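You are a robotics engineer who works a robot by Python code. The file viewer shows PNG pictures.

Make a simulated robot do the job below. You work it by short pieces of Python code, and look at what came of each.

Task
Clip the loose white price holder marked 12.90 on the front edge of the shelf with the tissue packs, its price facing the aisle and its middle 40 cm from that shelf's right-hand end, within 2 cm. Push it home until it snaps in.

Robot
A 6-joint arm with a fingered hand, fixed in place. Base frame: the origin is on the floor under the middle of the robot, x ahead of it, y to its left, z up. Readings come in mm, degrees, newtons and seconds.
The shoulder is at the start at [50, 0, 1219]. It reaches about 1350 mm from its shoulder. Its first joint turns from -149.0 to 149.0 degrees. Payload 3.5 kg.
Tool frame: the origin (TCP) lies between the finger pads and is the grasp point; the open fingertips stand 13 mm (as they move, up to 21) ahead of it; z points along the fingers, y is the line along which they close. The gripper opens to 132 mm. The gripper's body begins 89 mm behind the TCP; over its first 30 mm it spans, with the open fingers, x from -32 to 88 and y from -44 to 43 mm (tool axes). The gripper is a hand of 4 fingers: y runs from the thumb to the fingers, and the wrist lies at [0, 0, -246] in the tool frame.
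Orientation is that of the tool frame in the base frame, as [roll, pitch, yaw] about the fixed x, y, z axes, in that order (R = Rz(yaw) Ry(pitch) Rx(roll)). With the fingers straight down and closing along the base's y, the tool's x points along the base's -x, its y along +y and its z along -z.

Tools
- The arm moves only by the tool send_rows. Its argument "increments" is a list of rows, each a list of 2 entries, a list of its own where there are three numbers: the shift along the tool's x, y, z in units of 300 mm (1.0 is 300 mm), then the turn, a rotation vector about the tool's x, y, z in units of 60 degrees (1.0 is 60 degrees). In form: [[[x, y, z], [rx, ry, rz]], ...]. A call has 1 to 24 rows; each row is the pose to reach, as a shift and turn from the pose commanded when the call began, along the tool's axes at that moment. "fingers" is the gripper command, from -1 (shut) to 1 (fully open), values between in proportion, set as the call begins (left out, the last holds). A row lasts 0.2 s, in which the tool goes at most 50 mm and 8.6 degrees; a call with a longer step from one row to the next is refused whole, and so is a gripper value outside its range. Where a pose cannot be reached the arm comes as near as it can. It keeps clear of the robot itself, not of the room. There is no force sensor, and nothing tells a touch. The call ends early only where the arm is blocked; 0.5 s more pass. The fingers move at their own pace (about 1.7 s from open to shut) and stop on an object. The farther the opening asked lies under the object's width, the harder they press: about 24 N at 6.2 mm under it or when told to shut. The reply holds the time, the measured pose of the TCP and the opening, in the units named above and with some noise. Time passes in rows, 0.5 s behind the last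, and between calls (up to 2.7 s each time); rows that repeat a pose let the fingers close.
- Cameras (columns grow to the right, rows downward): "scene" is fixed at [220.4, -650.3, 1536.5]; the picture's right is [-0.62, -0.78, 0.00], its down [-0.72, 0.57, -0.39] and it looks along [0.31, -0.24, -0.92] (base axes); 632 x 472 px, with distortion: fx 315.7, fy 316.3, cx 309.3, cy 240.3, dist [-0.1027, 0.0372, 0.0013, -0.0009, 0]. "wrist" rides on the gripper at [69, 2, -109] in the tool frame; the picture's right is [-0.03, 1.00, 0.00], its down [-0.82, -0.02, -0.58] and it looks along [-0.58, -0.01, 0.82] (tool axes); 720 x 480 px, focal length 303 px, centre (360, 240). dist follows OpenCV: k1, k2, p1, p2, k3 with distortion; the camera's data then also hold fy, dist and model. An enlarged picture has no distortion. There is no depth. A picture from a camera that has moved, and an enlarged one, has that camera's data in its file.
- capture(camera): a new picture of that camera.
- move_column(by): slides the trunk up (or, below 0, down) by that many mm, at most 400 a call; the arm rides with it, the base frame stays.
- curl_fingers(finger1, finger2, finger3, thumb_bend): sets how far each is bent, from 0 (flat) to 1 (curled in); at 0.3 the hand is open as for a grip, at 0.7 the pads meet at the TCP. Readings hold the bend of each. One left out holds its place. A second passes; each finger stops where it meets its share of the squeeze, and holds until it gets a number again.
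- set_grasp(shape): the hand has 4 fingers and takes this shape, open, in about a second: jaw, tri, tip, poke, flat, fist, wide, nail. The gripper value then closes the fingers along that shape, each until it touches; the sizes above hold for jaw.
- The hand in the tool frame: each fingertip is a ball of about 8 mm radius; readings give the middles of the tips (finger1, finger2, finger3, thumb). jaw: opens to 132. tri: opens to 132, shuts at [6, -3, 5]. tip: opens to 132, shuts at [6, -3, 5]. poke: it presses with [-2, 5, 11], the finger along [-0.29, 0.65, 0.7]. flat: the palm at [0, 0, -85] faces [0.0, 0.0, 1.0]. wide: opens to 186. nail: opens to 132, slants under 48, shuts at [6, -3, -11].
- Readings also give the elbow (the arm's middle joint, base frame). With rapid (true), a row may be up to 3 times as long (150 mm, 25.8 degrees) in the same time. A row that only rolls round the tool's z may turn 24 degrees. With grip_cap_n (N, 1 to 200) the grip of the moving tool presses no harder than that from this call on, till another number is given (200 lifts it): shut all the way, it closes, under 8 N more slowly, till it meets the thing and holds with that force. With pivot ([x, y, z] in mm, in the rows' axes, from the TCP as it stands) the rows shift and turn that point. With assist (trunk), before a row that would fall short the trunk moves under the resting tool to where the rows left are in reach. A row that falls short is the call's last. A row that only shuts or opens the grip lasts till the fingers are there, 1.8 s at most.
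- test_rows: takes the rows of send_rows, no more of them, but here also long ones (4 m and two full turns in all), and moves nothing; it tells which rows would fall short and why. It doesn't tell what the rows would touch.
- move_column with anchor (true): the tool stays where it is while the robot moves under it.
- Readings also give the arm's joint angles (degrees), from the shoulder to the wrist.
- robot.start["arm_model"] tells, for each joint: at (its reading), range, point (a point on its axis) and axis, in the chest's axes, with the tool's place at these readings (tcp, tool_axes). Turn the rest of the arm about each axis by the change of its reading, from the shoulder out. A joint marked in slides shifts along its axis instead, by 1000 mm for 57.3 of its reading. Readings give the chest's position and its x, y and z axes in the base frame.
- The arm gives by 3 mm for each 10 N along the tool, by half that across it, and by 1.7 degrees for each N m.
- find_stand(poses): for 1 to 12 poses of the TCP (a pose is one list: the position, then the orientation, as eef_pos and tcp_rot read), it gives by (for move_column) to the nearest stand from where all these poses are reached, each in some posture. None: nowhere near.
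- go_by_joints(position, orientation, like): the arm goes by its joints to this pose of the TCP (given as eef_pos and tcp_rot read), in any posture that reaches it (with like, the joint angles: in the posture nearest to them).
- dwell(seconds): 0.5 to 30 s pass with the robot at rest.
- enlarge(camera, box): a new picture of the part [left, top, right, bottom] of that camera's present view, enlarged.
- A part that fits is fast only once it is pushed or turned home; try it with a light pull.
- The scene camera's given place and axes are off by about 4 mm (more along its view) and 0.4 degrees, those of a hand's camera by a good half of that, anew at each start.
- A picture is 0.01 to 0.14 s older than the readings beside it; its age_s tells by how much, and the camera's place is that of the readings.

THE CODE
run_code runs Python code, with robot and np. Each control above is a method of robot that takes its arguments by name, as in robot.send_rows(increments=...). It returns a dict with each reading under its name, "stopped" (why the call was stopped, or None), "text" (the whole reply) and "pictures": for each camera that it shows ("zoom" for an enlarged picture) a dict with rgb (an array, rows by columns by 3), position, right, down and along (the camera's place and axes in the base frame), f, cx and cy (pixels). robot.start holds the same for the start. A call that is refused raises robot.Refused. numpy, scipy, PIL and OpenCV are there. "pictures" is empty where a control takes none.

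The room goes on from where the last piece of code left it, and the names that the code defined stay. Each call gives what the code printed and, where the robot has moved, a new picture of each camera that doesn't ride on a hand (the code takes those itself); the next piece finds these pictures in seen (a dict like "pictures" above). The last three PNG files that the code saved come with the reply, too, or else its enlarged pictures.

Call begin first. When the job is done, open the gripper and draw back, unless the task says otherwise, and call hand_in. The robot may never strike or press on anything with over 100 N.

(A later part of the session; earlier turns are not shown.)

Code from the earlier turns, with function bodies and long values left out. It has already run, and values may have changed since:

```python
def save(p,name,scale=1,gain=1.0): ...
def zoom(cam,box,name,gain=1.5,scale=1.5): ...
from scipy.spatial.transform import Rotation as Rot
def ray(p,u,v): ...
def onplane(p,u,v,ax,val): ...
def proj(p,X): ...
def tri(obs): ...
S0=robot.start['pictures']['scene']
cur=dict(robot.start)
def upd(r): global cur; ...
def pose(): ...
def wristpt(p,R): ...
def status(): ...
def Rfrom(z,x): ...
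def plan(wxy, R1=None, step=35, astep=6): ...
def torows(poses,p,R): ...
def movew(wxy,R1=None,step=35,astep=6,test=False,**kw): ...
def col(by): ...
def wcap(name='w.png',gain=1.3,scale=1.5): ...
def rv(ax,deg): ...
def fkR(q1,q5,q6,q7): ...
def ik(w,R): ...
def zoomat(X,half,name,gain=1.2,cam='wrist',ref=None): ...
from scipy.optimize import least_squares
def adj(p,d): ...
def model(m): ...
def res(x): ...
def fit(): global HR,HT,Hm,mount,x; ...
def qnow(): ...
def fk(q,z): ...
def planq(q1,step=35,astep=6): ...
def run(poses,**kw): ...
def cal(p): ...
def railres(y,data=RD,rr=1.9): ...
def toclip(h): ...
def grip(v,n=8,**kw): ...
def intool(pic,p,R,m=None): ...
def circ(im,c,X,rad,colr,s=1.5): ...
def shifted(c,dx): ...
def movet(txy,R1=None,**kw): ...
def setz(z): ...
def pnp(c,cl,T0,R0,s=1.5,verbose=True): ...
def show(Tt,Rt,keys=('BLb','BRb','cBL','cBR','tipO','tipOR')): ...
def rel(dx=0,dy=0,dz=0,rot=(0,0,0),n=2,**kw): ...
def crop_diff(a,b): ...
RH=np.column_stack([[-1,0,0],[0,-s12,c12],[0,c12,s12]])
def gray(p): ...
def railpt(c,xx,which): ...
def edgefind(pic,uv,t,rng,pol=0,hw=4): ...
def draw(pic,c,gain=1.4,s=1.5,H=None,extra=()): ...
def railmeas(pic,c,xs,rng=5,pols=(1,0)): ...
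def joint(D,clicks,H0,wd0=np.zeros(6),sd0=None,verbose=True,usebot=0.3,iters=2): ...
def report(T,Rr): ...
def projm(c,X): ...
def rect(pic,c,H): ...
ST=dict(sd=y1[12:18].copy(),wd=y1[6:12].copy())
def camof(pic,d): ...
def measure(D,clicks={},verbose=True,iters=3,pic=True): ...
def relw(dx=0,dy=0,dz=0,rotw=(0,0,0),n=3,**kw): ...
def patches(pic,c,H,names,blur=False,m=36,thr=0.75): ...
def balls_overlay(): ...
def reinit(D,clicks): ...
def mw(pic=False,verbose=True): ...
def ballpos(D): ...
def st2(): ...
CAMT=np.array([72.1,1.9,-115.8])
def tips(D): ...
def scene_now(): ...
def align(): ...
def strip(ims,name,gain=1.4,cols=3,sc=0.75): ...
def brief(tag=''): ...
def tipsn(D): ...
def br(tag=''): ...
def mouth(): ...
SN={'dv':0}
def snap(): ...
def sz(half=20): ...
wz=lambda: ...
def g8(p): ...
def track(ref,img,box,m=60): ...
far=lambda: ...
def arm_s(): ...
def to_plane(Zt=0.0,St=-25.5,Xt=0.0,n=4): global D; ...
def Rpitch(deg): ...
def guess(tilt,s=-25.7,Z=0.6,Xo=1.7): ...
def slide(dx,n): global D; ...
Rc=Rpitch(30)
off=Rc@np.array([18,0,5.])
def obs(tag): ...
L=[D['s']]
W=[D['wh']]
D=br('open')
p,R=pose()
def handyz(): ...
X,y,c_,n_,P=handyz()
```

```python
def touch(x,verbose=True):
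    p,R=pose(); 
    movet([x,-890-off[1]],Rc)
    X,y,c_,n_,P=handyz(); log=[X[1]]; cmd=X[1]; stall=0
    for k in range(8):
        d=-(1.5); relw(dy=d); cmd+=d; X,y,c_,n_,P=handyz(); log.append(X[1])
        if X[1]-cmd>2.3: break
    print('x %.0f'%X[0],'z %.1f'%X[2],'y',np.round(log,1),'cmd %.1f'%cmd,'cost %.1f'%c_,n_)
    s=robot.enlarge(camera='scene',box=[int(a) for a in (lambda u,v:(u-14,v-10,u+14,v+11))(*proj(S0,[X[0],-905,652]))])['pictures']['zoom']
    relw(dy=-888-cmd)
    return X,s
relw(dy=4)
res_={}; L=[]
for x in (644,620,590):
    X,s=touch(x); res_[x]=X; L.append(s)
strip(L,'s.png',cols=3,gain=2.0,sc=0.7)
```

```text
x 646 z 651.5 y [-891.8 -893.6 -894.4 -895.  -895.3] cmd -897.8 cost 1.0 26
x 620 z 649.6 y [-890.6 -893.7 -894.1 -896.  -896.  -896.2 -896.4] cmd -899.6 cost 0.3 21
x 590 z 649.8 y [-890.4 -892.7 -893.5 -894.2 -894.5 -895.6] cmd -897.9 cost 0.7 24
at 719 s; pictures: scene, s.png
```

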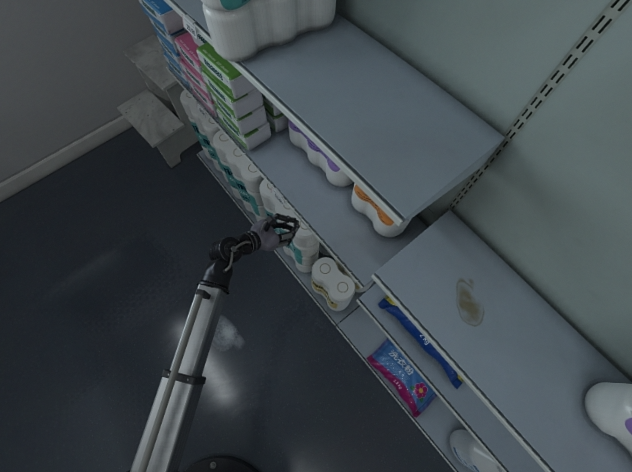

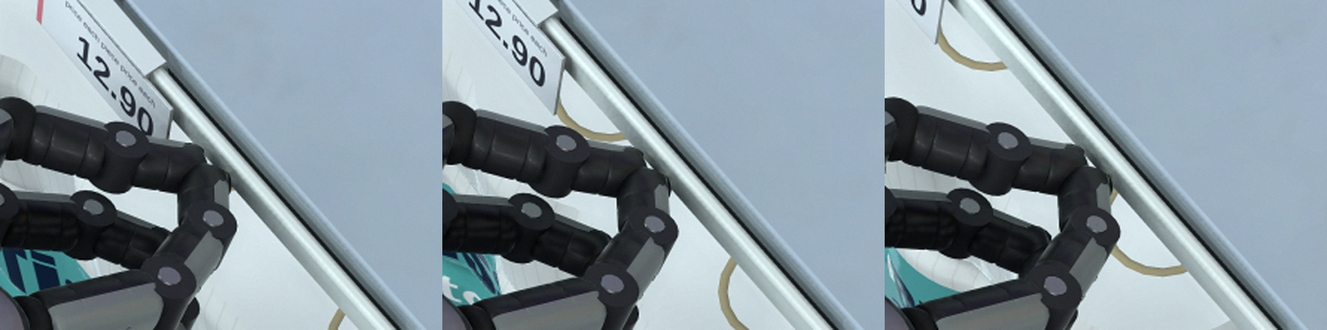

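```python
def touch(x):
    p,R=pose()
    movet([p[0],-880-off[1]],Rc); movet([x,-880-off[1]],Rc); movet([x,-891-off[1]],Rc)
    X,y,c_,n_,P=handyz(); log=[X[1]]; zs=[X[2]]; cmd=X[1]
    for k in range(8):
        d=-(2.0); relw(dy=d); cmd+=d; X,y,c_,n_,P=handyz(); log.append(X[1]); zs.append(X[2])
        if X[1]-cmd>4.0: break
    print('x %.0f'%X[0],'z',np.round(zs,1),'y',np.round(log,1),'cmd %.1f'%cmd,'cost %.1f'%c_,n_)
    s=robot.enlarge(camera='scene',box=[int(a) for a in (lambda u,v:(u-10,v-7,u+10,v+8))(*proj(S0,[X[0],-905,652]))])['pictures']['zoom']
    relw(dy=-886-cmd)
    return X,s
L=[]
for x in (590,644,760,795):
    X,s=touch(x); res_[x]=X; L.append(s)
strip(L,'s.png',cols=2,gain=2.0,sc=0.9)
```

```text
x 591 z [651.4 652.4 651.8 652.  652.1] y [-893.6 -894.5 -895.7 -895.9 -896.1] cmd -901.6 cost 0.2 24
x 645 z [648.9 649.8 649.3 649.2 649.3] y [-892.7 -893.7 -895.8 -895.9 -896. ] cmd -900.7 cost 0.2 25
x 760 z [652.4 652.  652.1 652.2 652.2 652.4] y [-891.3 -894.2 -895.3 -895.7 -895.7 -896. ] cmd -901.3 cost 0.3 24
x 793 z [648.8 649.4 650.  649.9 649.9] y [-893.5 -894.7 -895.5 -895.6 -895.7] cmd -901.5 cost 0.2 21
at 744 s; pictures: scene, s.png
```

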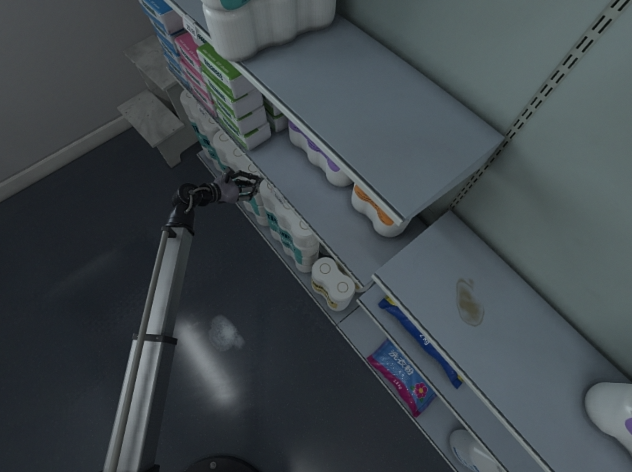

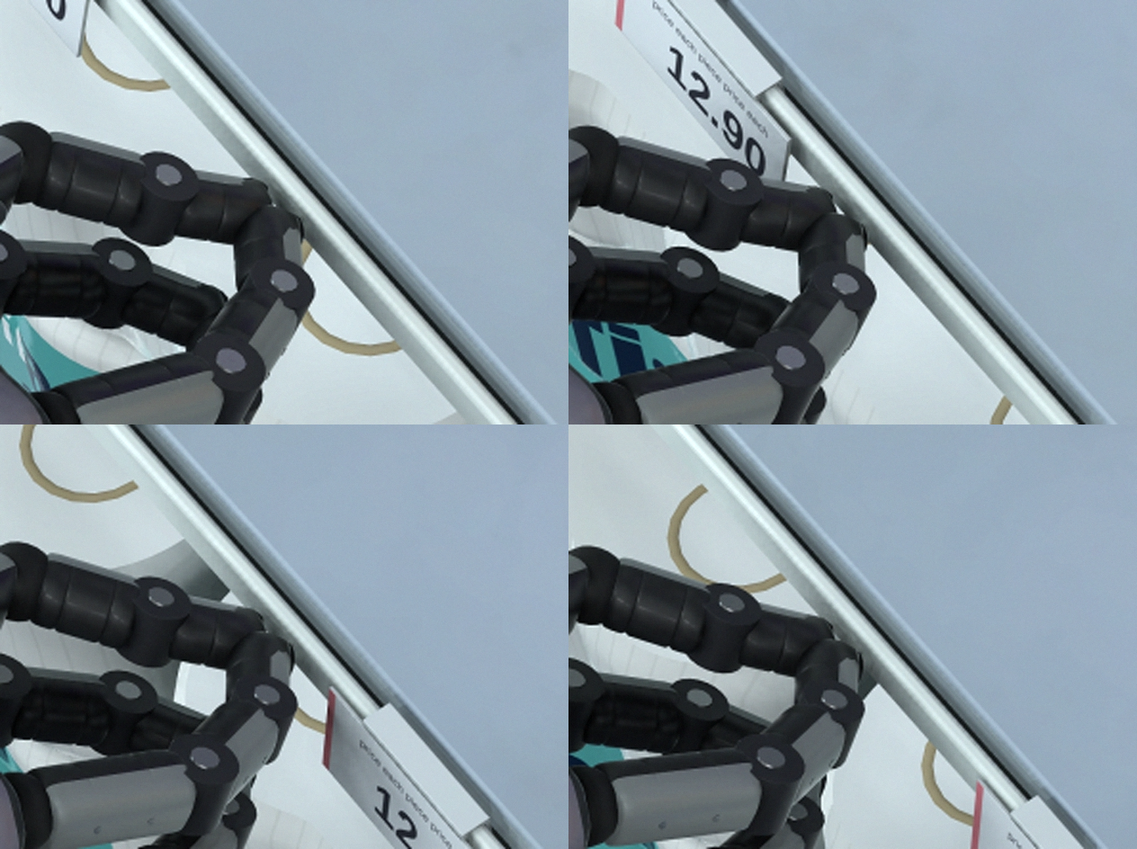

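```python
p,R=pose(); movet([p[0],-872-off[1]],Rc); movet([700.5,-872-off[1]],Rc); grip(0.33,n=8)
p,R=pose(); col(633.5-off[2]-p[2]); movet([700.5,-889-off[1]],Rc)
ST['H']=(np.array([701.3,-903.5,657.8]),RH.copy())
D=br('look'); D=br('look')
relw(dy=-5.5); D=br('in')
to_plane(-0.3,-26.0,1.0)
L=[D['s']]; W=[D['wh']]
grip(-1,n=16,grip_cap_n=5); D=br('pinch5N'); L.append(D['s']); W.append(D['wh'])
def yawit(a):
    p,R=pose(); rv=R.T@np.array([0,0,a]); rows=[[[0,0,0],list(rv*(i+1)/3/60)] for i in range(3)]
    upd(robot.send_rows(increments=rows,pivot=[18,0,5]))
for k in range(2):
    yawit(1.0); D=br('yaw'); print(cur['tcp_rot']); L.append(D['s']); W.append(D['wh'])
strip(L,'s.png',cols=2); strip(W,'w.png',cols=2)
```

```text
look | mouth y offset -0.25 back tip above rail -9.10 front tip -8.08 to seat -0.27 | y2  0.35  seat2  -0.31 | x 700.9152235593351 rot [-0.08 -0.06 -0.81] | tip [ 700.71 -888.95  633.69] [  0.44 -26.49   9.27] | cost 1.9  | tcp-chest -124.3
look | mouth y offset -0.25 back tip above rail -9.10 front tip -8.08 to seat -0.27 | y2  0.35  seat2  -0.32 | x 700.9164199101469 rot [-0.08 -0.06 -0.81] | tip [ 700.71 -888.95  633.69] [  0.44 -26.49   9.27] | cost 1.9  | tcp-chest -124.3
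in | mouth y offset -0.25 back tip above rail -9.10 front tip -8.07 to seat -0.27 | y2  0.34  seat2  -0.32 | x 701.3760864708628 rot [ 0.03 -0.06 -0.8 ] | tip [ 700.81 -895.13  633.86] [  0.71 -25.07   3.23] | cost 1.4  | tcp-chest -124.0
adj | mouth y offset -0.29 back tip above rail -9.12 front tip -8.09 to seat -0.29 | y2  0.35  seat2  -0.30 | x 700.8174351482389 rot [-0.02 -0.01 -0.86] | tip [ 699.13 -898.28  633.78] [  1.78 -24.48   0.14] | cost 1.5  | tcp-chest -123.2
adj | mouth y offset -0.25 back tip above rail -9.08 front tip -8.05 to seat -0.25 | y2  0.35  seat2  -0.29 | x 700.9469221507119 rot [-0.06 -0.06 -0.81] | tip [ 700.81 -899.55  631.83] [  0.22 -26.15  -1.49] | cost 1.6  | tcp-chest -122.6
adj | mouth y offset -0.28 back tip above rail -9.13 front tip -8.10 to seat -0.30 | y2  0.34  seat2  -0.32 | x 700.8829964760672 rot [-0.03 -0.02 -0.85] | tip [ 699.24 -898.09  631.94] [  1.73 -26.31  -0.05] | cost 1.6  | tcp-chest -123.1
pinch5N | mouth y offset -0.30 back tip above rail -9.12 front tip -8.10 to seat -0.30 | y2  0.40  seat2  -0.26 | x 700.8385248088407 rot [-0.09  0.05 -0.95] | tip [ 699.46 -898.4   631.88] [  1.44 -26.33  -0.37] | cost 1.5  | tcp-chest -123.2
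yaw | mouth y offset -0.23 back tip above rail -9.13 front tip -8.10 to seat -0.30 | y2  0.39  seat2  -0.23 | x 701.9258800558218 rot [ 0.07  0.1  -0.85] | tip [ 699.79 -898.2   631.49] [  2.17 -26.77  -0.35] | cost 1.8  | tcp-chest -123.5
[179.9, -59.9, -89.0]
yaw | mouth y offset -0.23 back tip above rail -9.08 front tip -8.03 to seat -0.24 | y2  0.38  seat2  -0.30 | x 701.7021200139494 rot [ 0.2  -0.09 -0.84] | tip [ 700.45 -898.27  632.01] [  1.37 -26.25  -0.33] | cost 1.9  | tcp-chest -123.0
[-180.0, -60.1, -88.2]
at 761 s; pictures: scene, s.png, w.png
```

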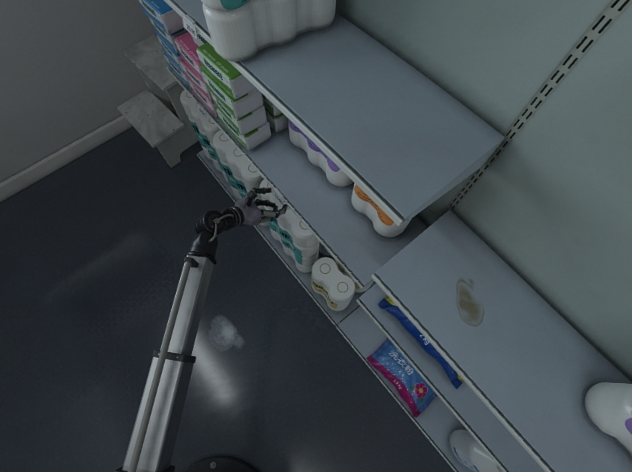

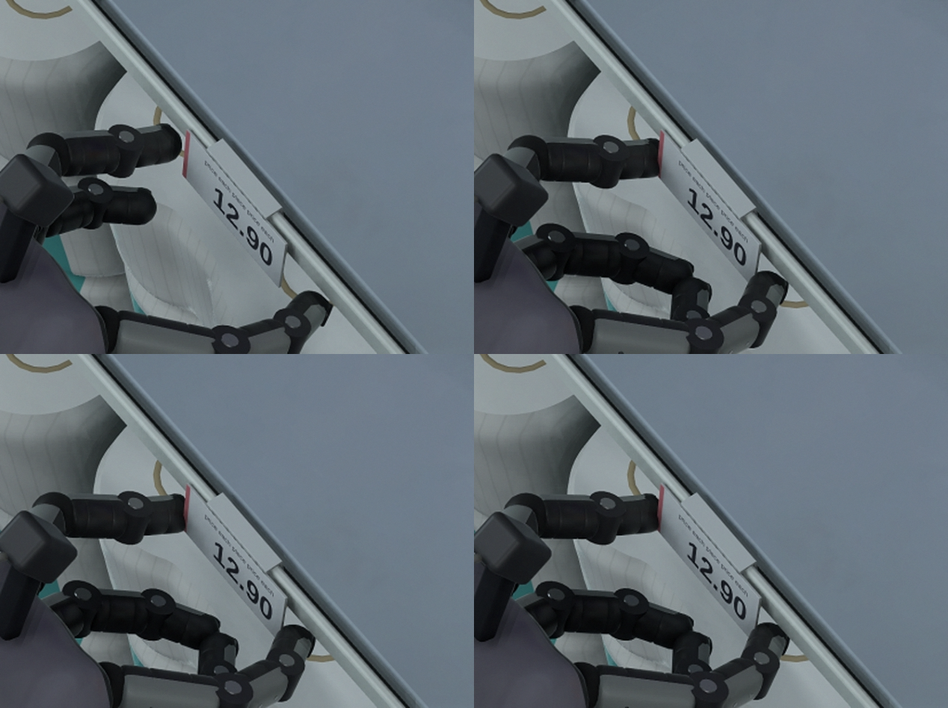

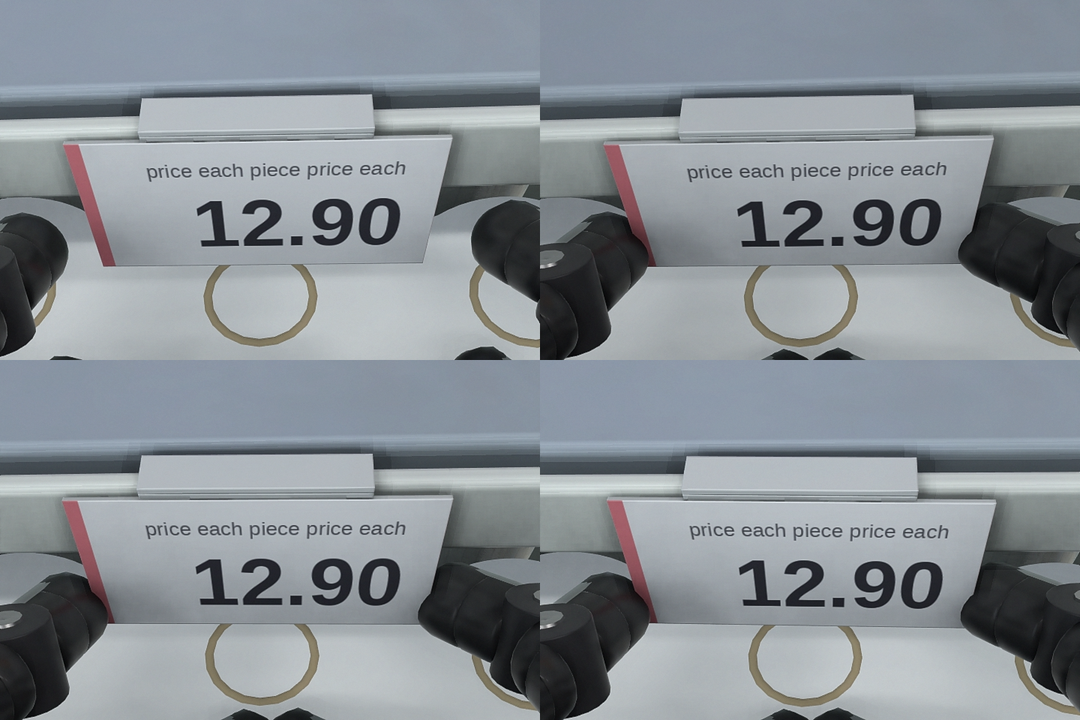

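```python
yawit(-2.0); D=br('unyaw'); L=[D['s']]; W=[D['wh']]
for k in range(3):
    col(1.8); D=br('up'); L.append(D['s']); W.append(D['wh']); a=cur['chest axes'][2]; print('gauge %.4f'%(0.707*(a[1]-a[0])))
    X,Y=tipsn(D); m,z,t=mouth()
    if z>0.6 or X[2]>636: break
strip(L,'s.png',cols=2); strip(W,'w.png',cols=2)
```

```text
unyaw | mouth y offset -0.26 back tip above rail -9.03 front tip -7.98 to seat -0.19 | y2  0.46  seat2  -0.31 | x 702.4209952871414 rot [ 0.27 -0.16 -0.98] | tip [ 701.28 -897.87  631.92] [  1.31 -26.46  -0.02] | cost 1.9  | tcp-chest -123.0
up | mouth y offset -0.33 back tip above rail -9.05 front tip -8.00 to seat -0.21 | y2  0.46  seat2  -0.27 | x 701.3197793816529 rot [ 0.22 -0.07 -1.08] | tip [ 700.3  -898.47  633.44] [  1.14 -24.85  -0.24] | cost 1.6  | tcp-chest -122.8
gauge -0.0003
up | mouth y offset -0.32 back tip above rail -8.98 front tip -7.92 to seat -0.13 | y2  0.49  seat2  -0.17 | x 701.5112352639887 rot [ 0.31 -0.05 -1.11] | tip [ 700.07 -898.74  635.43] [  1.55 -22.93  -0.15] | cost 1.5  | tcp-chest -124.3
gauge -0.0004
up | mouth y offset -0.29 back tip above rail -8.92 front tip -7.87 to seat -0.08 | y2  0.47  seat2  -0.11 | x 701.03113405222 rot [ 0.24 -0.04 -1.02] | tip [ 699.39 -898.03  637.44] [  1.76 -21.17   0.97] | cost 1.5  | tcp-chest -123.4
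gauge -0.0004
at 764 s; pictures: scene, s.png, w.png
```

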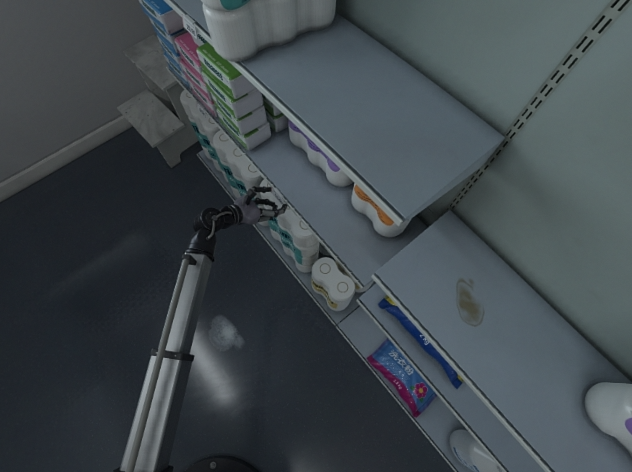

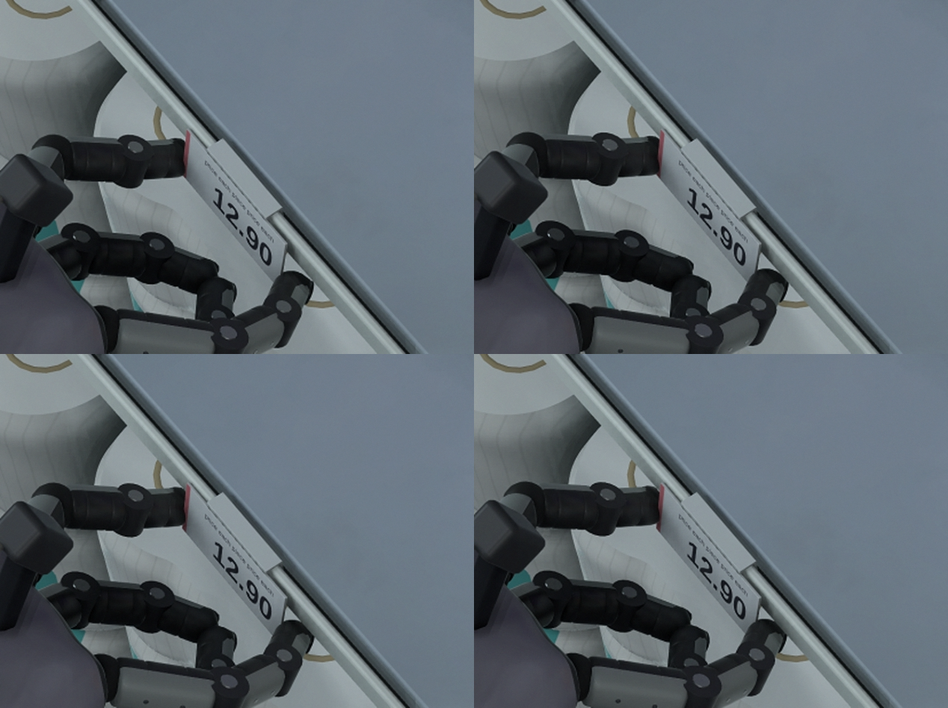

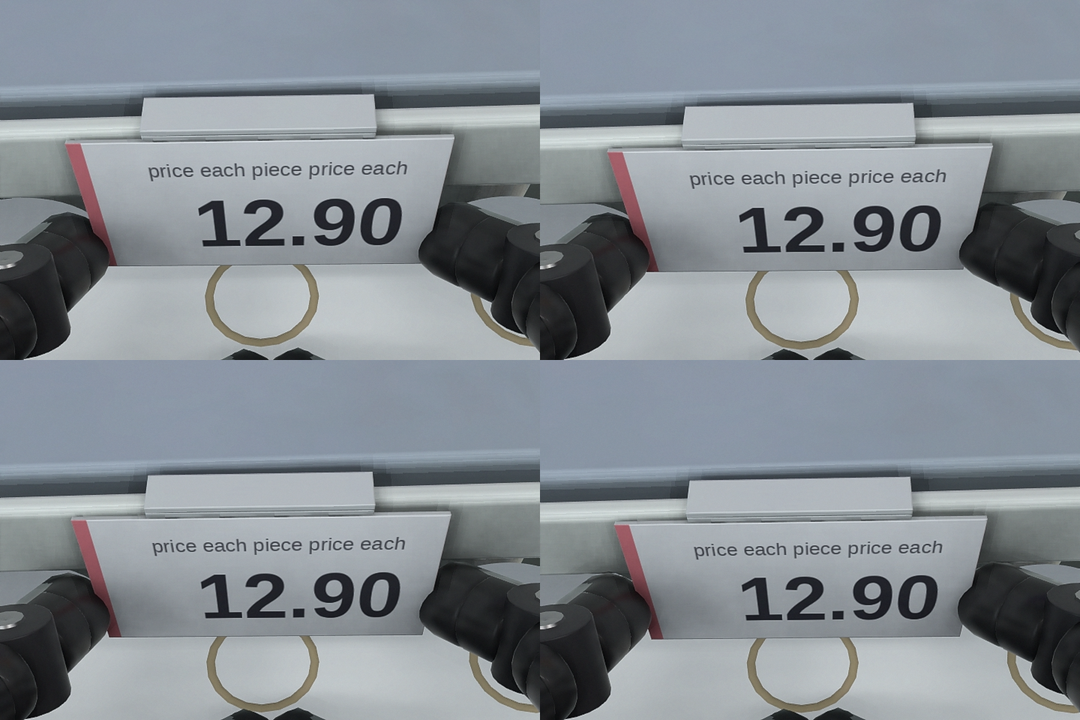

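```python
grip(0.33,n=7); D=br('open'); col(-6); D=br('low')
to_plane(-0.4,-27.0,1.0)
L=[D['s']]; W=[D['wh']]
grip(-1,n=12,grip_cap_n=11); D=br('pinch11N')
for k in range(4):
    X,Y=tipsn(D); m,z,t=mouth()
    if z>0.6 or X[2]>636 or abs(Y[2]+0.4)>2: break
    col(1.8); D=br('up'); L.append(D['s']); W.append(D['wh']); a=cur['chest axes'][2]; print('gauge %.4f'%(0.707*(a[1]-a[0])))
strip(L[-4:],'s.png',cols=2); strip(W[-4:],'w.png',cols=2)
```

```text
open | mouth y offset -0.32 back tip above rail -8.97 front tip -7.93 to seat -0.13 | y2  0.38  seat2  -0.14 | x 700.6981629289069 rot [ 0.11 -0.01 -0.95] | tip [ 699.26 -897.78  638.2 ] [  1.54 -20.43   1.47] | cost 1.6  | tcp-chest -123.3
low | mouth y offset -0.30 back tip above rail -8.95 front tip -7.91 to seat -0.12 | y2  0.39  seat2  -0.14 | x 700.5855793047784 rot [ 0.06 -0.03 -0.94] | tip [ 698.7  -899.08  631.9 ] [  1.98 -26.33  -1.11] | cost 1.6  | tcp-chest -122.8
adj | mouth y offset -0.25 back tip above rail -8.91 front tip -7.87 to seat -0.07 | y2  0.39  seat2  -0.14 | x 701.1286080392683 rot [ 0.06 -0.1  -0.88] | tip [ 700.28 -897.45  631.91] [  0.98 -26.67   0.47] | cost 1.4  | tcp-chest -123.1
adj | mouth y offset -0.31 back tip above rail -8.97 front tip -7.93 to seat -0.13 | y2  0.37  seat2  -0.16 | x 700.6159167121008 rot [ 0.13 -0.04 -0.93] | tip [ 699.29 -898.31  631.95] [  1.43 -26.43  -0.36] | cost 1.6  | tcp-chest -123.5
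pinch11N | mouth y offset -0.37 back tip above rail -9.10 front tip -7.96 to seat -0.22 | y2  0.60  seat2  0.02 | x 701.3201356688112 rot [ 1.15  0.31 -1.33] | tip [ 700.8  -900.4   631.72] [  0.44 -26.31  -2.88] | cost 1.7  | tcp-chest -123.9
at 774 s; pictures: scene, s.png, w.png
```

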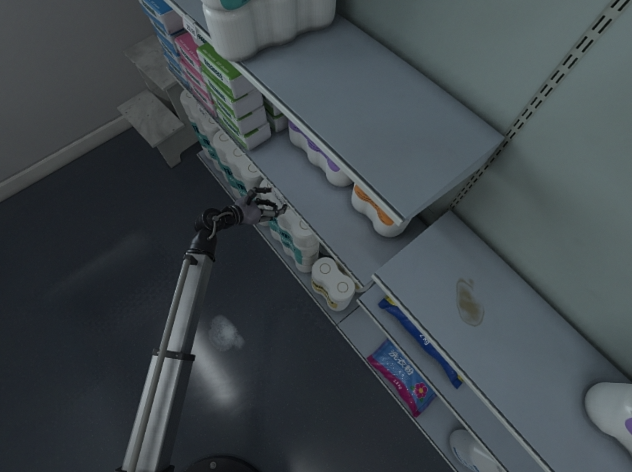

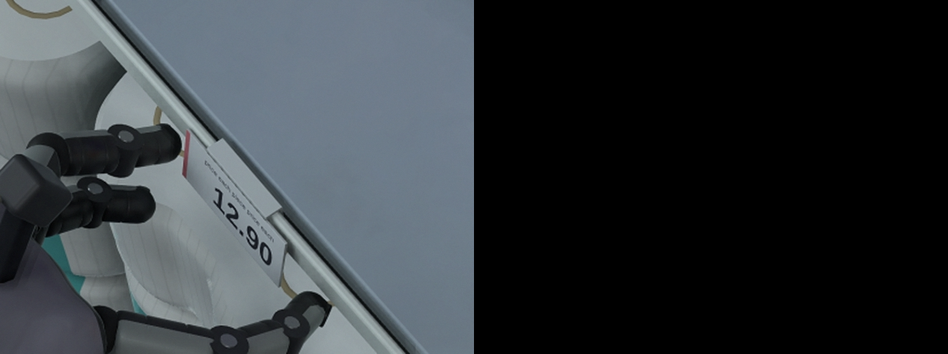

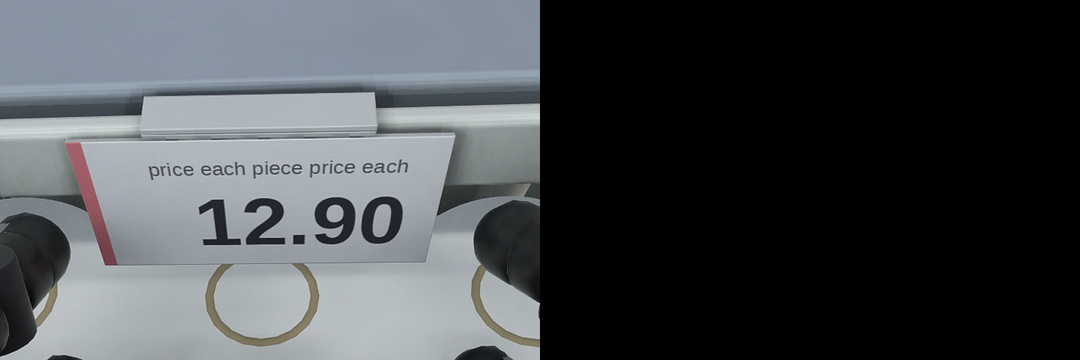

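```python
grip(0.33,n=7); D=br('open'); upd(robot.dwell(seconds=3)); D=br('3s')
save(D['wh'],'w.png',1.2,1.4); save(D['s'],'s.png',1.3,1.6)
```

```text
open | mouth y offset -0.29 back tip above rail -8.90 front tip -7.85 to seat -0.06 | y2  0.37  seat2  -0.03 | x 700.9263463075869 rot [ 0.18  0.03 -0.9 ] | tip [ 700.23 -898.61  631.79] [  0.76 -26.63  -0.72] | cost 1.5  | tcp-chest -122.6
3s | mouth y offset -0.29 back tip above rail -8.90 front tip -7.85 to seat -0.06 | y2  0.37  seat2  -0.03 | x 700.9238666134202 rot [ 0.19  0.03 -0.9 ] | tip [ 700.23 -898.59  631.79] [  0.76 -26.63  -0.7 ] | cost 1.5  | tcp-chest -122.6
at 780 s; pictures: scene, w.png, s.png
```

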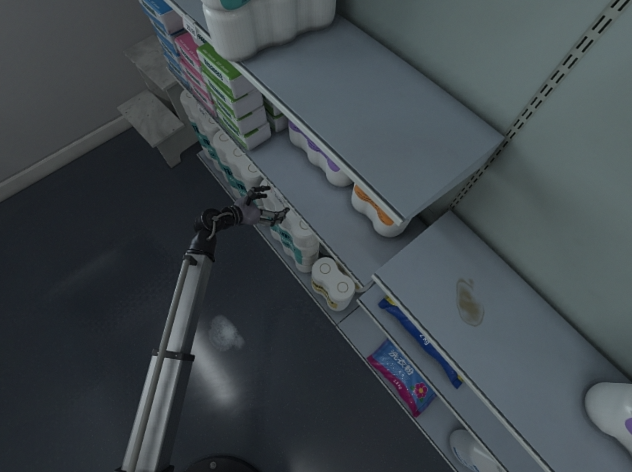

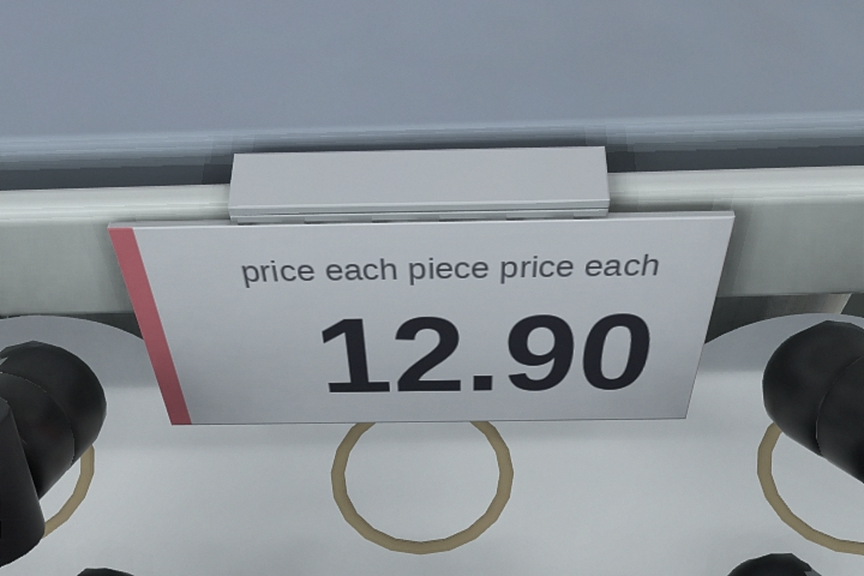

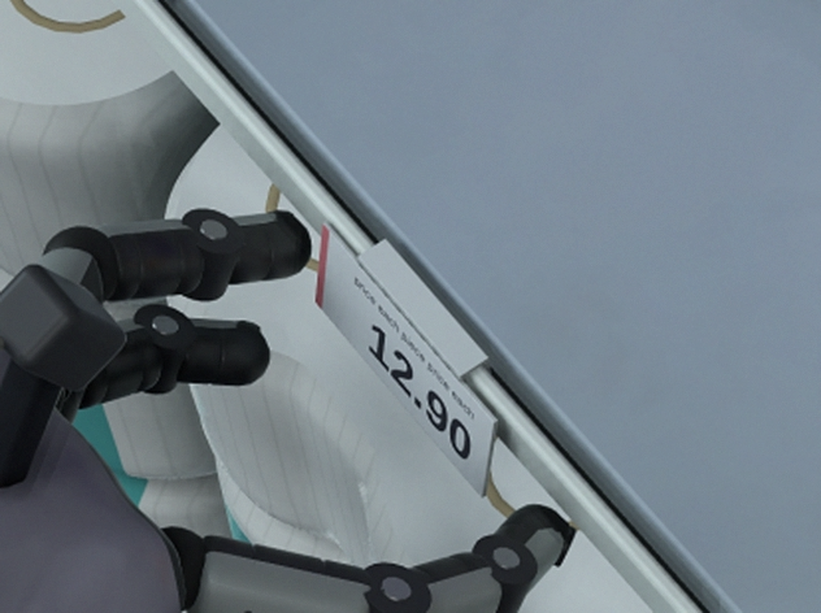

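```python
def to_plane(Zt=0.3,St=-26.5,Xt=1.0,n=6,tol=0.25):
    global D
    for k in range(n):
        X,Y=tipsn(D); e=np.array([Y[0]-Xt,-(Y[2]-Zt),St-Y[1]])
        if abs(e[1])<tol and abs(e[2])<1.2 and abs(e[0])<1.2: break
        if abs(e[2])>=1.2: col(e[2])
        relw(dx=e[0] if abs(e[0])>0.8 else 0,dy=e[1]*0.8); D=br('adj')
    return D
to_plane(0.3,-26.8,1.0)
L=[D['s']]; W=[D['wh']]
grip(-1,n=14,grip_cap_n=5); D=br('pinch5N')
X,Y=tipsn(D)
if abs(Y[2]-0.3)<0.7:
    grip(-1,n=4,grip_cap_n=10); D=br('pinch10N')
    for k in range(4):
        X,Y=tipsn(D); m,z,t=mouth()
        if z>1.0 or X[2]>636 or abs(Y[2]-0.3)>1.5: break
        col(1.8); D=br('up'); L.append(D['s']); W.append(D['wh']); a=cur['chest axes'][2]; print('gauge %.4f'%(0.707*(a[1]-a[0])))
strip(L[-4:],'s.png',cols=2); strip(W[-4:],'w.png',cols=2)
```

```text
adj | mouth y offset -0.29 back tip above rail -8.90 front tip -7.85 to seat -0.06 | y2  0.37  seat2  -0.03 | x 700.9277074085878 rot [ 0.19  0.04 -0.91] | tip [ 700.22 -898.6   631.79] [  0.76 -26.63  -0.71] | cost 1.6  | tcp-chest -122.6
adj | mouth y offset -0.30 back tip above rail -8.91 front tip -7.86 to seat -0.07 | y2  0.37  seat2  -0.04 | x 700.6308908803514 rot [ 0.22  0.05 -0.92] | tip [ 699.79 -897.05  631.99] [  0.92 -26.75   0.85] | cost 1.5  | tcp-chest -122.4
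adj | mouth y offset -0.27 back tip above rail -8.86 front tip -7.82 to seat -0.03 | y2  0.39  seat2  -0.01 | x 701.3187774892132 rot [ 0.11  0.03 -0.9 ] | tip [ 700.66 -897.92  631.83] [  0.73 -26.75  -0.04] | cost 1.7  | tcp-chest -122.1
adj | mouth y offset -0.28 back tip above rail -8.88 front tip -7.84 to seat -0.04 | y2  0.38  seat2  -0.02 | x 701.3199553919467 rot [ 0.12  0.04 -0.9 ] | tip [ 700.65 -897.68  631.83] [  0.74 -26.79   0.21] | cost 1.6  | tcp-chest -122.1
pinch5N | mouth y offset -0.19 back tip above rail -8.85 front tip -7.81 to seat -0.01 | y2  0.32  seat2  0.18 | x 701.4479881229174 rot [ 0.14  0.26 -0.7 ] | tip [ 700.95 -897.72  631.81] [  0.45 -26.91   0.13] | cost 1.6  | tcp-chest -122.1
pinch10N | mouth y offset -0.18 back tip above rail -8.81 front tip -7.77 to seat 0.03 | y2  0.31  seat2  0.20 | x 701.4346901100103 rot [ 0.1   0.24 -0.67] | tip [ 700.95 -897.58  631.85] [  0.44 -26.94   0.28] | cost 1.6  | tcp-chest -122.1
up | mouth y offset -0.16 back tip above rail -8.77 front tip -7.73 to seat 0.06 | y2  0.31  seat2  0.22 | x 700.9795850622982 rot [ 0.11  0.21 -0.64] | tip [ 700.49 -897.52  633.22] [  0.47 -25.63   0.61] | cost 1.5  | tcp-chest -122.4
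gauge -0.0004
up | mouth y offset -0.21 back tip above rail -8.81 front tip -7.77 to seat 0.02 | y2  0.30  seat2  0.21 | x 700.0893808212462 rot [ 0.07  0.26 -0.69] | tip [ 699.49 -897.79  633.48] [  0.56 -25.3    0.45] | cost 1.5  | tcp-chest -121.9
gauge -0.0004
up | mouth y offset -0.17 back tip above rail -3.22 front tip -2.34 to seat 5.54 | y2  0.29  seat2  5.68 | x 701.0460362933851 rot [-1.51  0.2  -0.63] | tip [ 700.57 -897.89  636.88] [  0.44 -27.14   0.47] | cost 1.6  | tcp-chest -122.5
gauge 0.0000
at 789 s; pictures: scene, s.png, w.png
```

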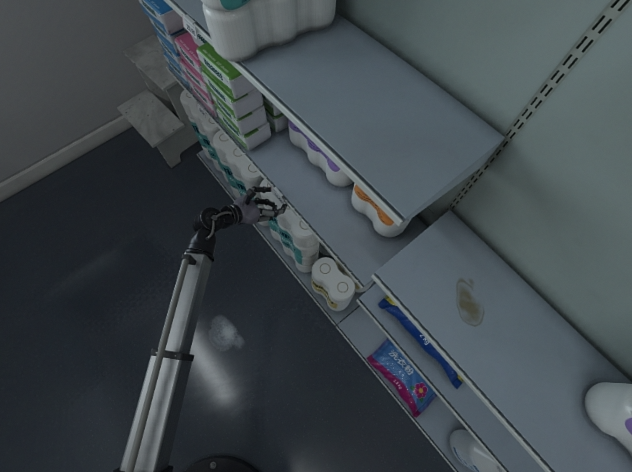

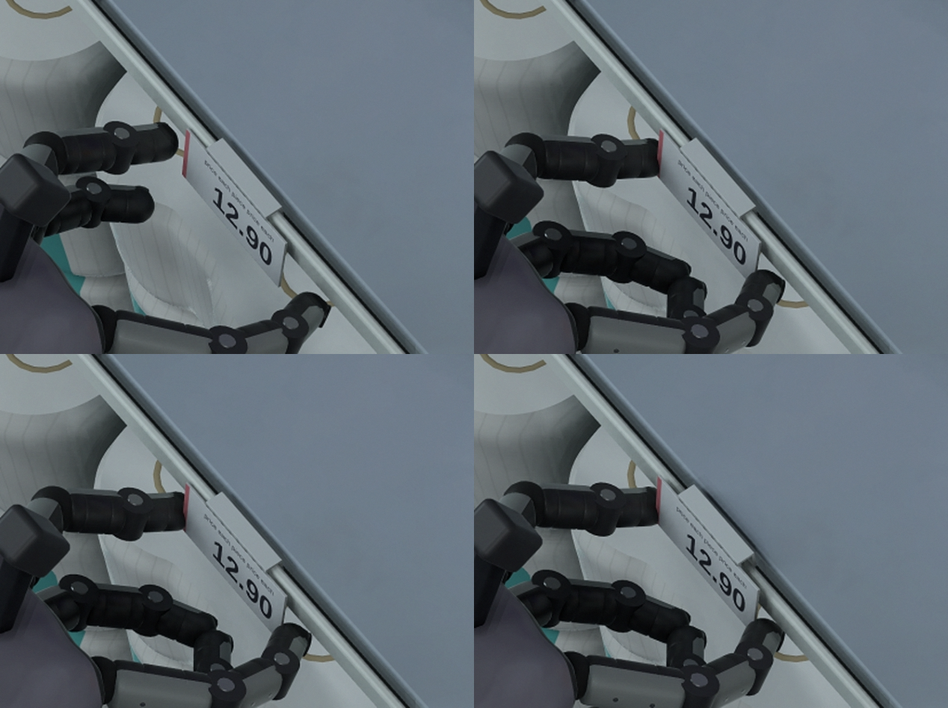

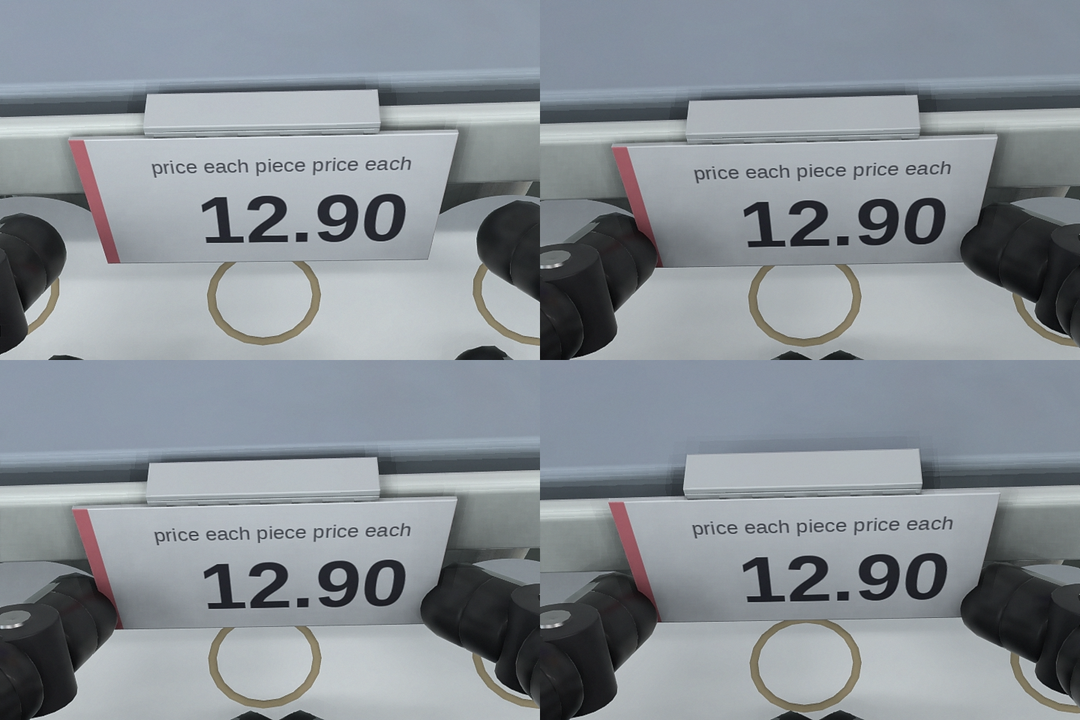

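```python
def gauge(): a=cur['chest axes'][2]; return 0.707*(a[1]-a[0])
L=[];W=[]
for k in range(6):
    col(-1.5); D=br('dn%d'%k); L.append(D['s']); W.append(D['wh']); print('   gauge %.4f'%gauge())
    X,Y=tipsn(D); m,z,t=mouth()
    if Y[1]<-28.3 or abs(Y[2]-0.3)>1.5: break
strip(L,'s.png',cols=3,sc=0.6); strip(W,'w.png',cols=3,sc=0.6)
```

```text
dn0 | mouth y offset -0.19 back tip above rail -3.30 front tip -2.44 to seat 5.44 | y2  0.29  seat2  5.60 | x 702.5170263273275 rot [-1.79  0.24 -0.64] | tip [ 702.38 -898.    636.64] [  0.1  -27.25   0.45] | cost 1.7  | tcp-chest -122.8
   gauge 0.0001
dn1 | mouth y offset -0.15 back tip above rail -3.84 front tip -3.12 to seat 4.82 | y2  0.21  seat2  4.97 | x 701.5487271971466 rot [-3.26  0.21 -0.48] | tip [ 701.02 -898.2   634.78] [  0.47 -28.27   0.62] | cost 1.6  | tcp-chest -123.0
   gauge 0.0003
dn2 | mouth y offset -0.25 back tip above rail -8.13 front tip -7.07 to seat 0.71 | y2  0.24  seat2  0.81 | x 701.0521231226096 rot [ 0.31  0.14 -0.68] | tip [ 700.81 -897.59  632.64] [  0.25 -26.83   0.29] | cost 1.5  | tcp-chest -120.8
   gauge -0.0001
dn3 | mouth y offset -0.02 back tip above rail -8.84 front tip -7.85 to seat -0.03 | y2  0.40  seat2  -0.08 | x 702.6139905043252 rot [-0.45 -0.06 -0.58] | tip [ 702.23 -897.42  631.01] [  0.47 -27.53   0.38] | cost 2.2  | tcp-chest -121.8
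   gauge 0.0001
dn4 | mouth y offset -0.11 back tip above rail -8.95 front tip -7.95 to seat -0.14 | y2  0.36  seat2  -0.13 | x 702.8419366134355 rot [-0.32  0.01 -0.64] | tip [ 702.53 -897.36  630.78] [  0.38 -27.71   0.42] | cost 1.7  | tcp-chest -122.1
   gauge 0.0001
dn5 | mouth y offset -0.15 back tip above rail -8.92 front tip -7.99 to seat -0.14 | y2  0.24  seat2  -0.17 | x 700.9777057211218 rot [-1.   -0.04 -0.53] | tip [ 700.3  -897.37  629.44] [  0.75 -28.95   0.49] | cost 1.5  | tcp-chest -122.0
   gauge 0.0004
at 793 s; pictures: scene, s.png, w.png
```

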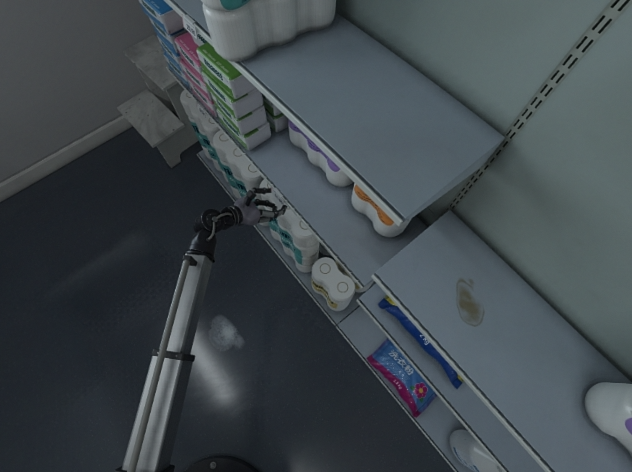

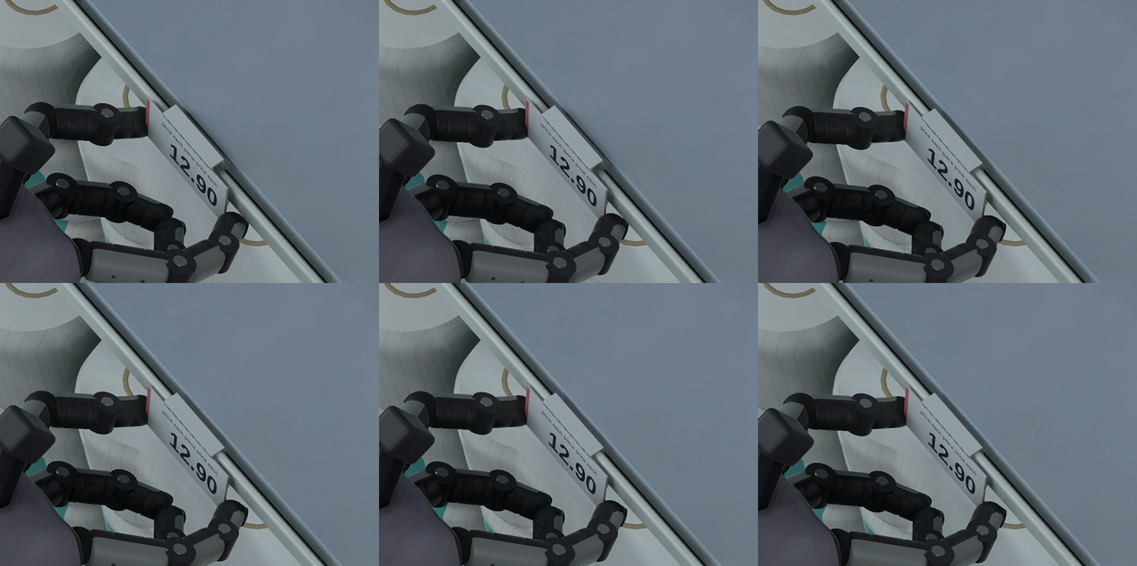

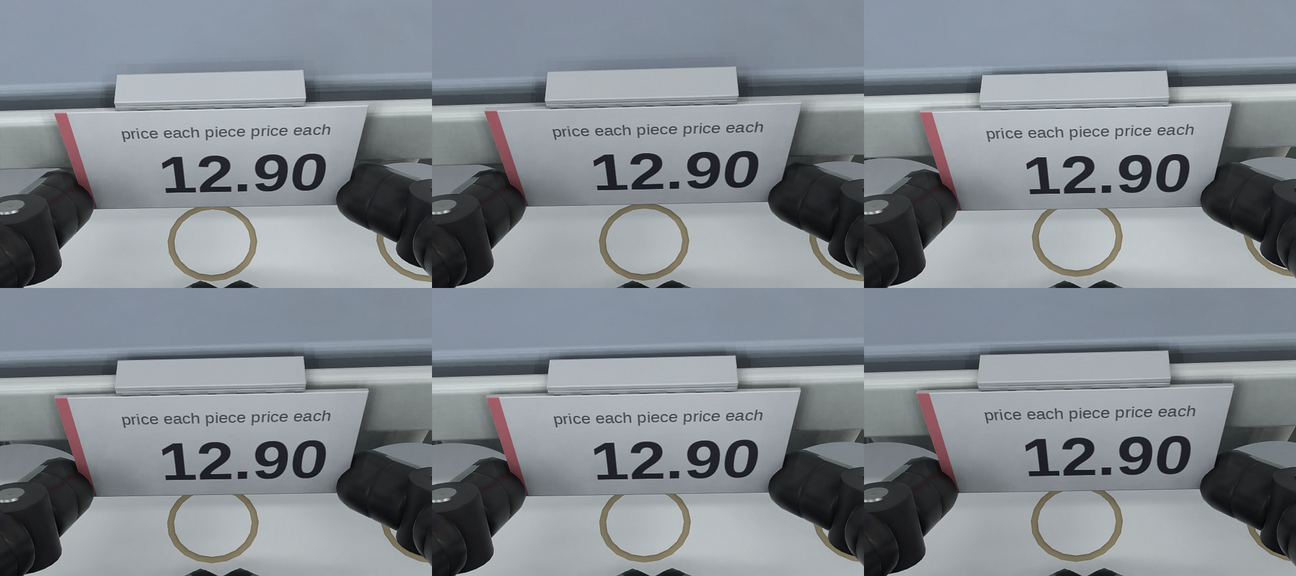

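```python
col(2.0); D=br('unload')
grip(0.33,n=7); D=br('open'); upd(robot.dwell(seconds=1)); D=br('1s')
save(D['wh'],'w.png',1.2,1.4); save(D['s'],'s.png',1.3,1.6)
```

```text
unload | mouth y offset -0.19 back tip above rail -9.06 front tip -8.05 to seat -0.24 | y2  0.28  seat2  -0.21 | x 701.2822356920508 rot [-0.26  0.04 -0.65] | tip [ 700.84 -897.31  630.76] [  0.49 -27.68   0.54] | cost 1.5  | tcp-chest -122.1
open | mouth y offset -0.32 back tip above rail -8.58 front tip -7.99 to seat 0.00 | y2  -0.27 seat2  0.02 | x 701.236093894077 rot [-4.51  0.02 -0.07] | tip [ 700.95 -897.5   630.43] [  0.29 -27.74   2.18] | cost 1.6  | tcp-chest -122.5
1s | mouth y offset -0.32 back tip above rail -8.58 front tip -7.99 to seat 0.00 | y2  -0.27 seat2  0.02 | x 701.2424930771564 rot [-4.51  0.02 -0.07] | tip [ 700.95 -897.49  630.43] [  0.29 -27.73   2.19] | cost 1.6  | tcp-chest -122.5
at 797 s; pictures: scene, w.png, s.png
```

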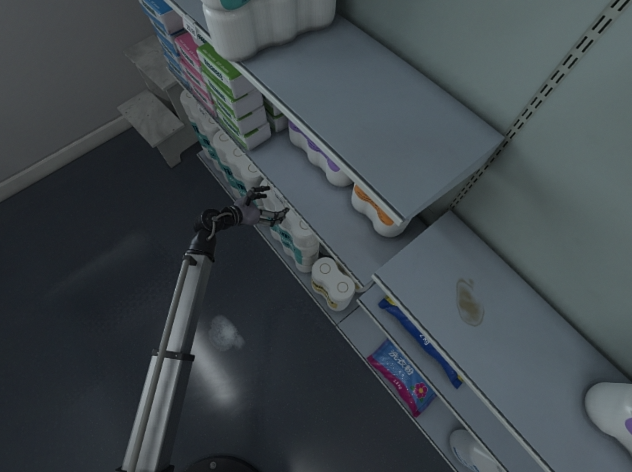

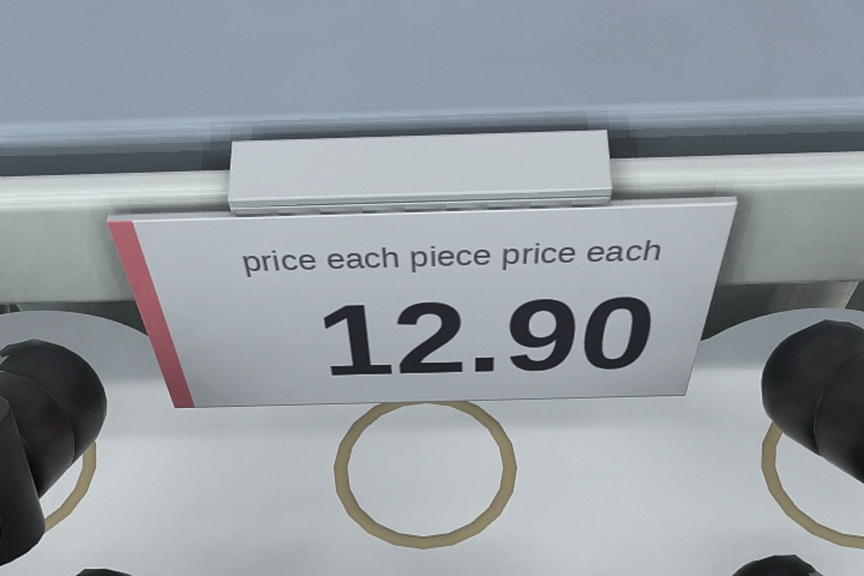

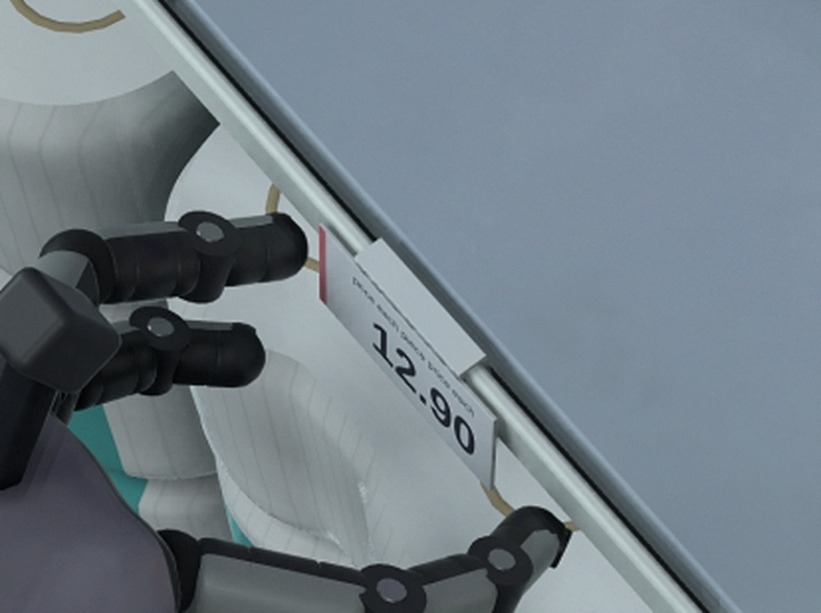

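```python
to_plane(0.3,-26.0,1.0)
grip(-1,n=14,grip_cap_n=4); D=br('pinch'); relw(dy=1.3); D=br('y')
L=[];W=[]
def slide(dx,n,ytip=-898.3):
    global D
    for k in range(n):
        T,Rr=ST['H']; X,Y0=tipsn(D); relw(dx=dx,dy=float(np.clip(ytip-X[1],-1,1))*0.6,n=4); ST['H']=(T+np.array([dx,0,0]),Rr); D=br('x'); X,Y=tipsn(D); L.append(D['s']); W.append(D['wh'])
        if abs(Y[0]-Y0[0])>1.2 or abs(Y[2]-0.3)>1.5 or Y[1]<-28.5: print('stop'); return False
    return True
ok=slide(-3.0,6)
strip(L[-6:],'s.png',cols=3,sc=0.6); strip(W[-6:],'w.png',cols=3,sc=0.6)
```

```text
adj | mouth y offset -0.31 back tip above rail -8.56 front tip -7.97 to seat 0.02 | y2  -0.28 seat2  0.02 | x 701.752641984704 rot [-4.53 -0.   -0.05] | tip [ 700.67 -898.79  631.84] [  1.09 -26.18   1.09] | cost 1.7  | tcp-chest -122.7
adj | mouth y offset -0.30 back tip above rail -8.55 front tip -7.96 to seat 0.04 | y2  -0.27 seat2  0.02 | x 701.4084584797183 rot [-4.53 -0.01 -0.04] | tip [ 700.9  -899.4   631.93] [  0.52 -26.01   0.49] | cost 1.6  | tcp-chest -123.3
pinch | mouth y offset -0.10 back tip above rail -8.49 front tip -7.77 to seat 0.17 | y2  -0.17 seat2  0.08 | x 702.5564288546699 rot [-3.2  -0.12  0.09] | tip [ 700.87 -899.36  631.91] [  1.74 -26.25  -0.1 ] | cost 1.5  | tcp-chest -123.4
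y | mouth y offset 0.30 back tip above rail -8.84 front tip -7.86 to seat -0.04 | y2  0.31  seat2  -0.11 | x 703.133565102434 rot [-0.52 -0.1  -0.01] | tip [ 700.99 -897.84  632.  ] [  2.19 -26.43   0.08] | cost 1.7  | tcp-chest -124.4
x | mouth y offset 0.01 back tip above rail -9.03 front tip -8.04 to seat -0.22 | y2  0.07  seat2  0.14 | x 701.1909455802287 rot [-0.45  0.49 -0.08] | tip [ 698.49 -898.12  632.  ] [  2.48 -26.49   0.04] | cost 1.7  | tcp-chest -123.6
x | mouth y offset 0.12 back tip above rail -9.24 front tip -8.23 to seat -0.42 | y2  -0.05 seat2  0.39 | x 701.7926731307876 rot [-0.2   1.11  0.23] | tip [ 697.13 -898.02  631.93] [  4.14 -26.7    0.03] | cost 1.9  | tcp-chest -123.0
stop
at 806 s; pictures: scene, s.png, w.png
```

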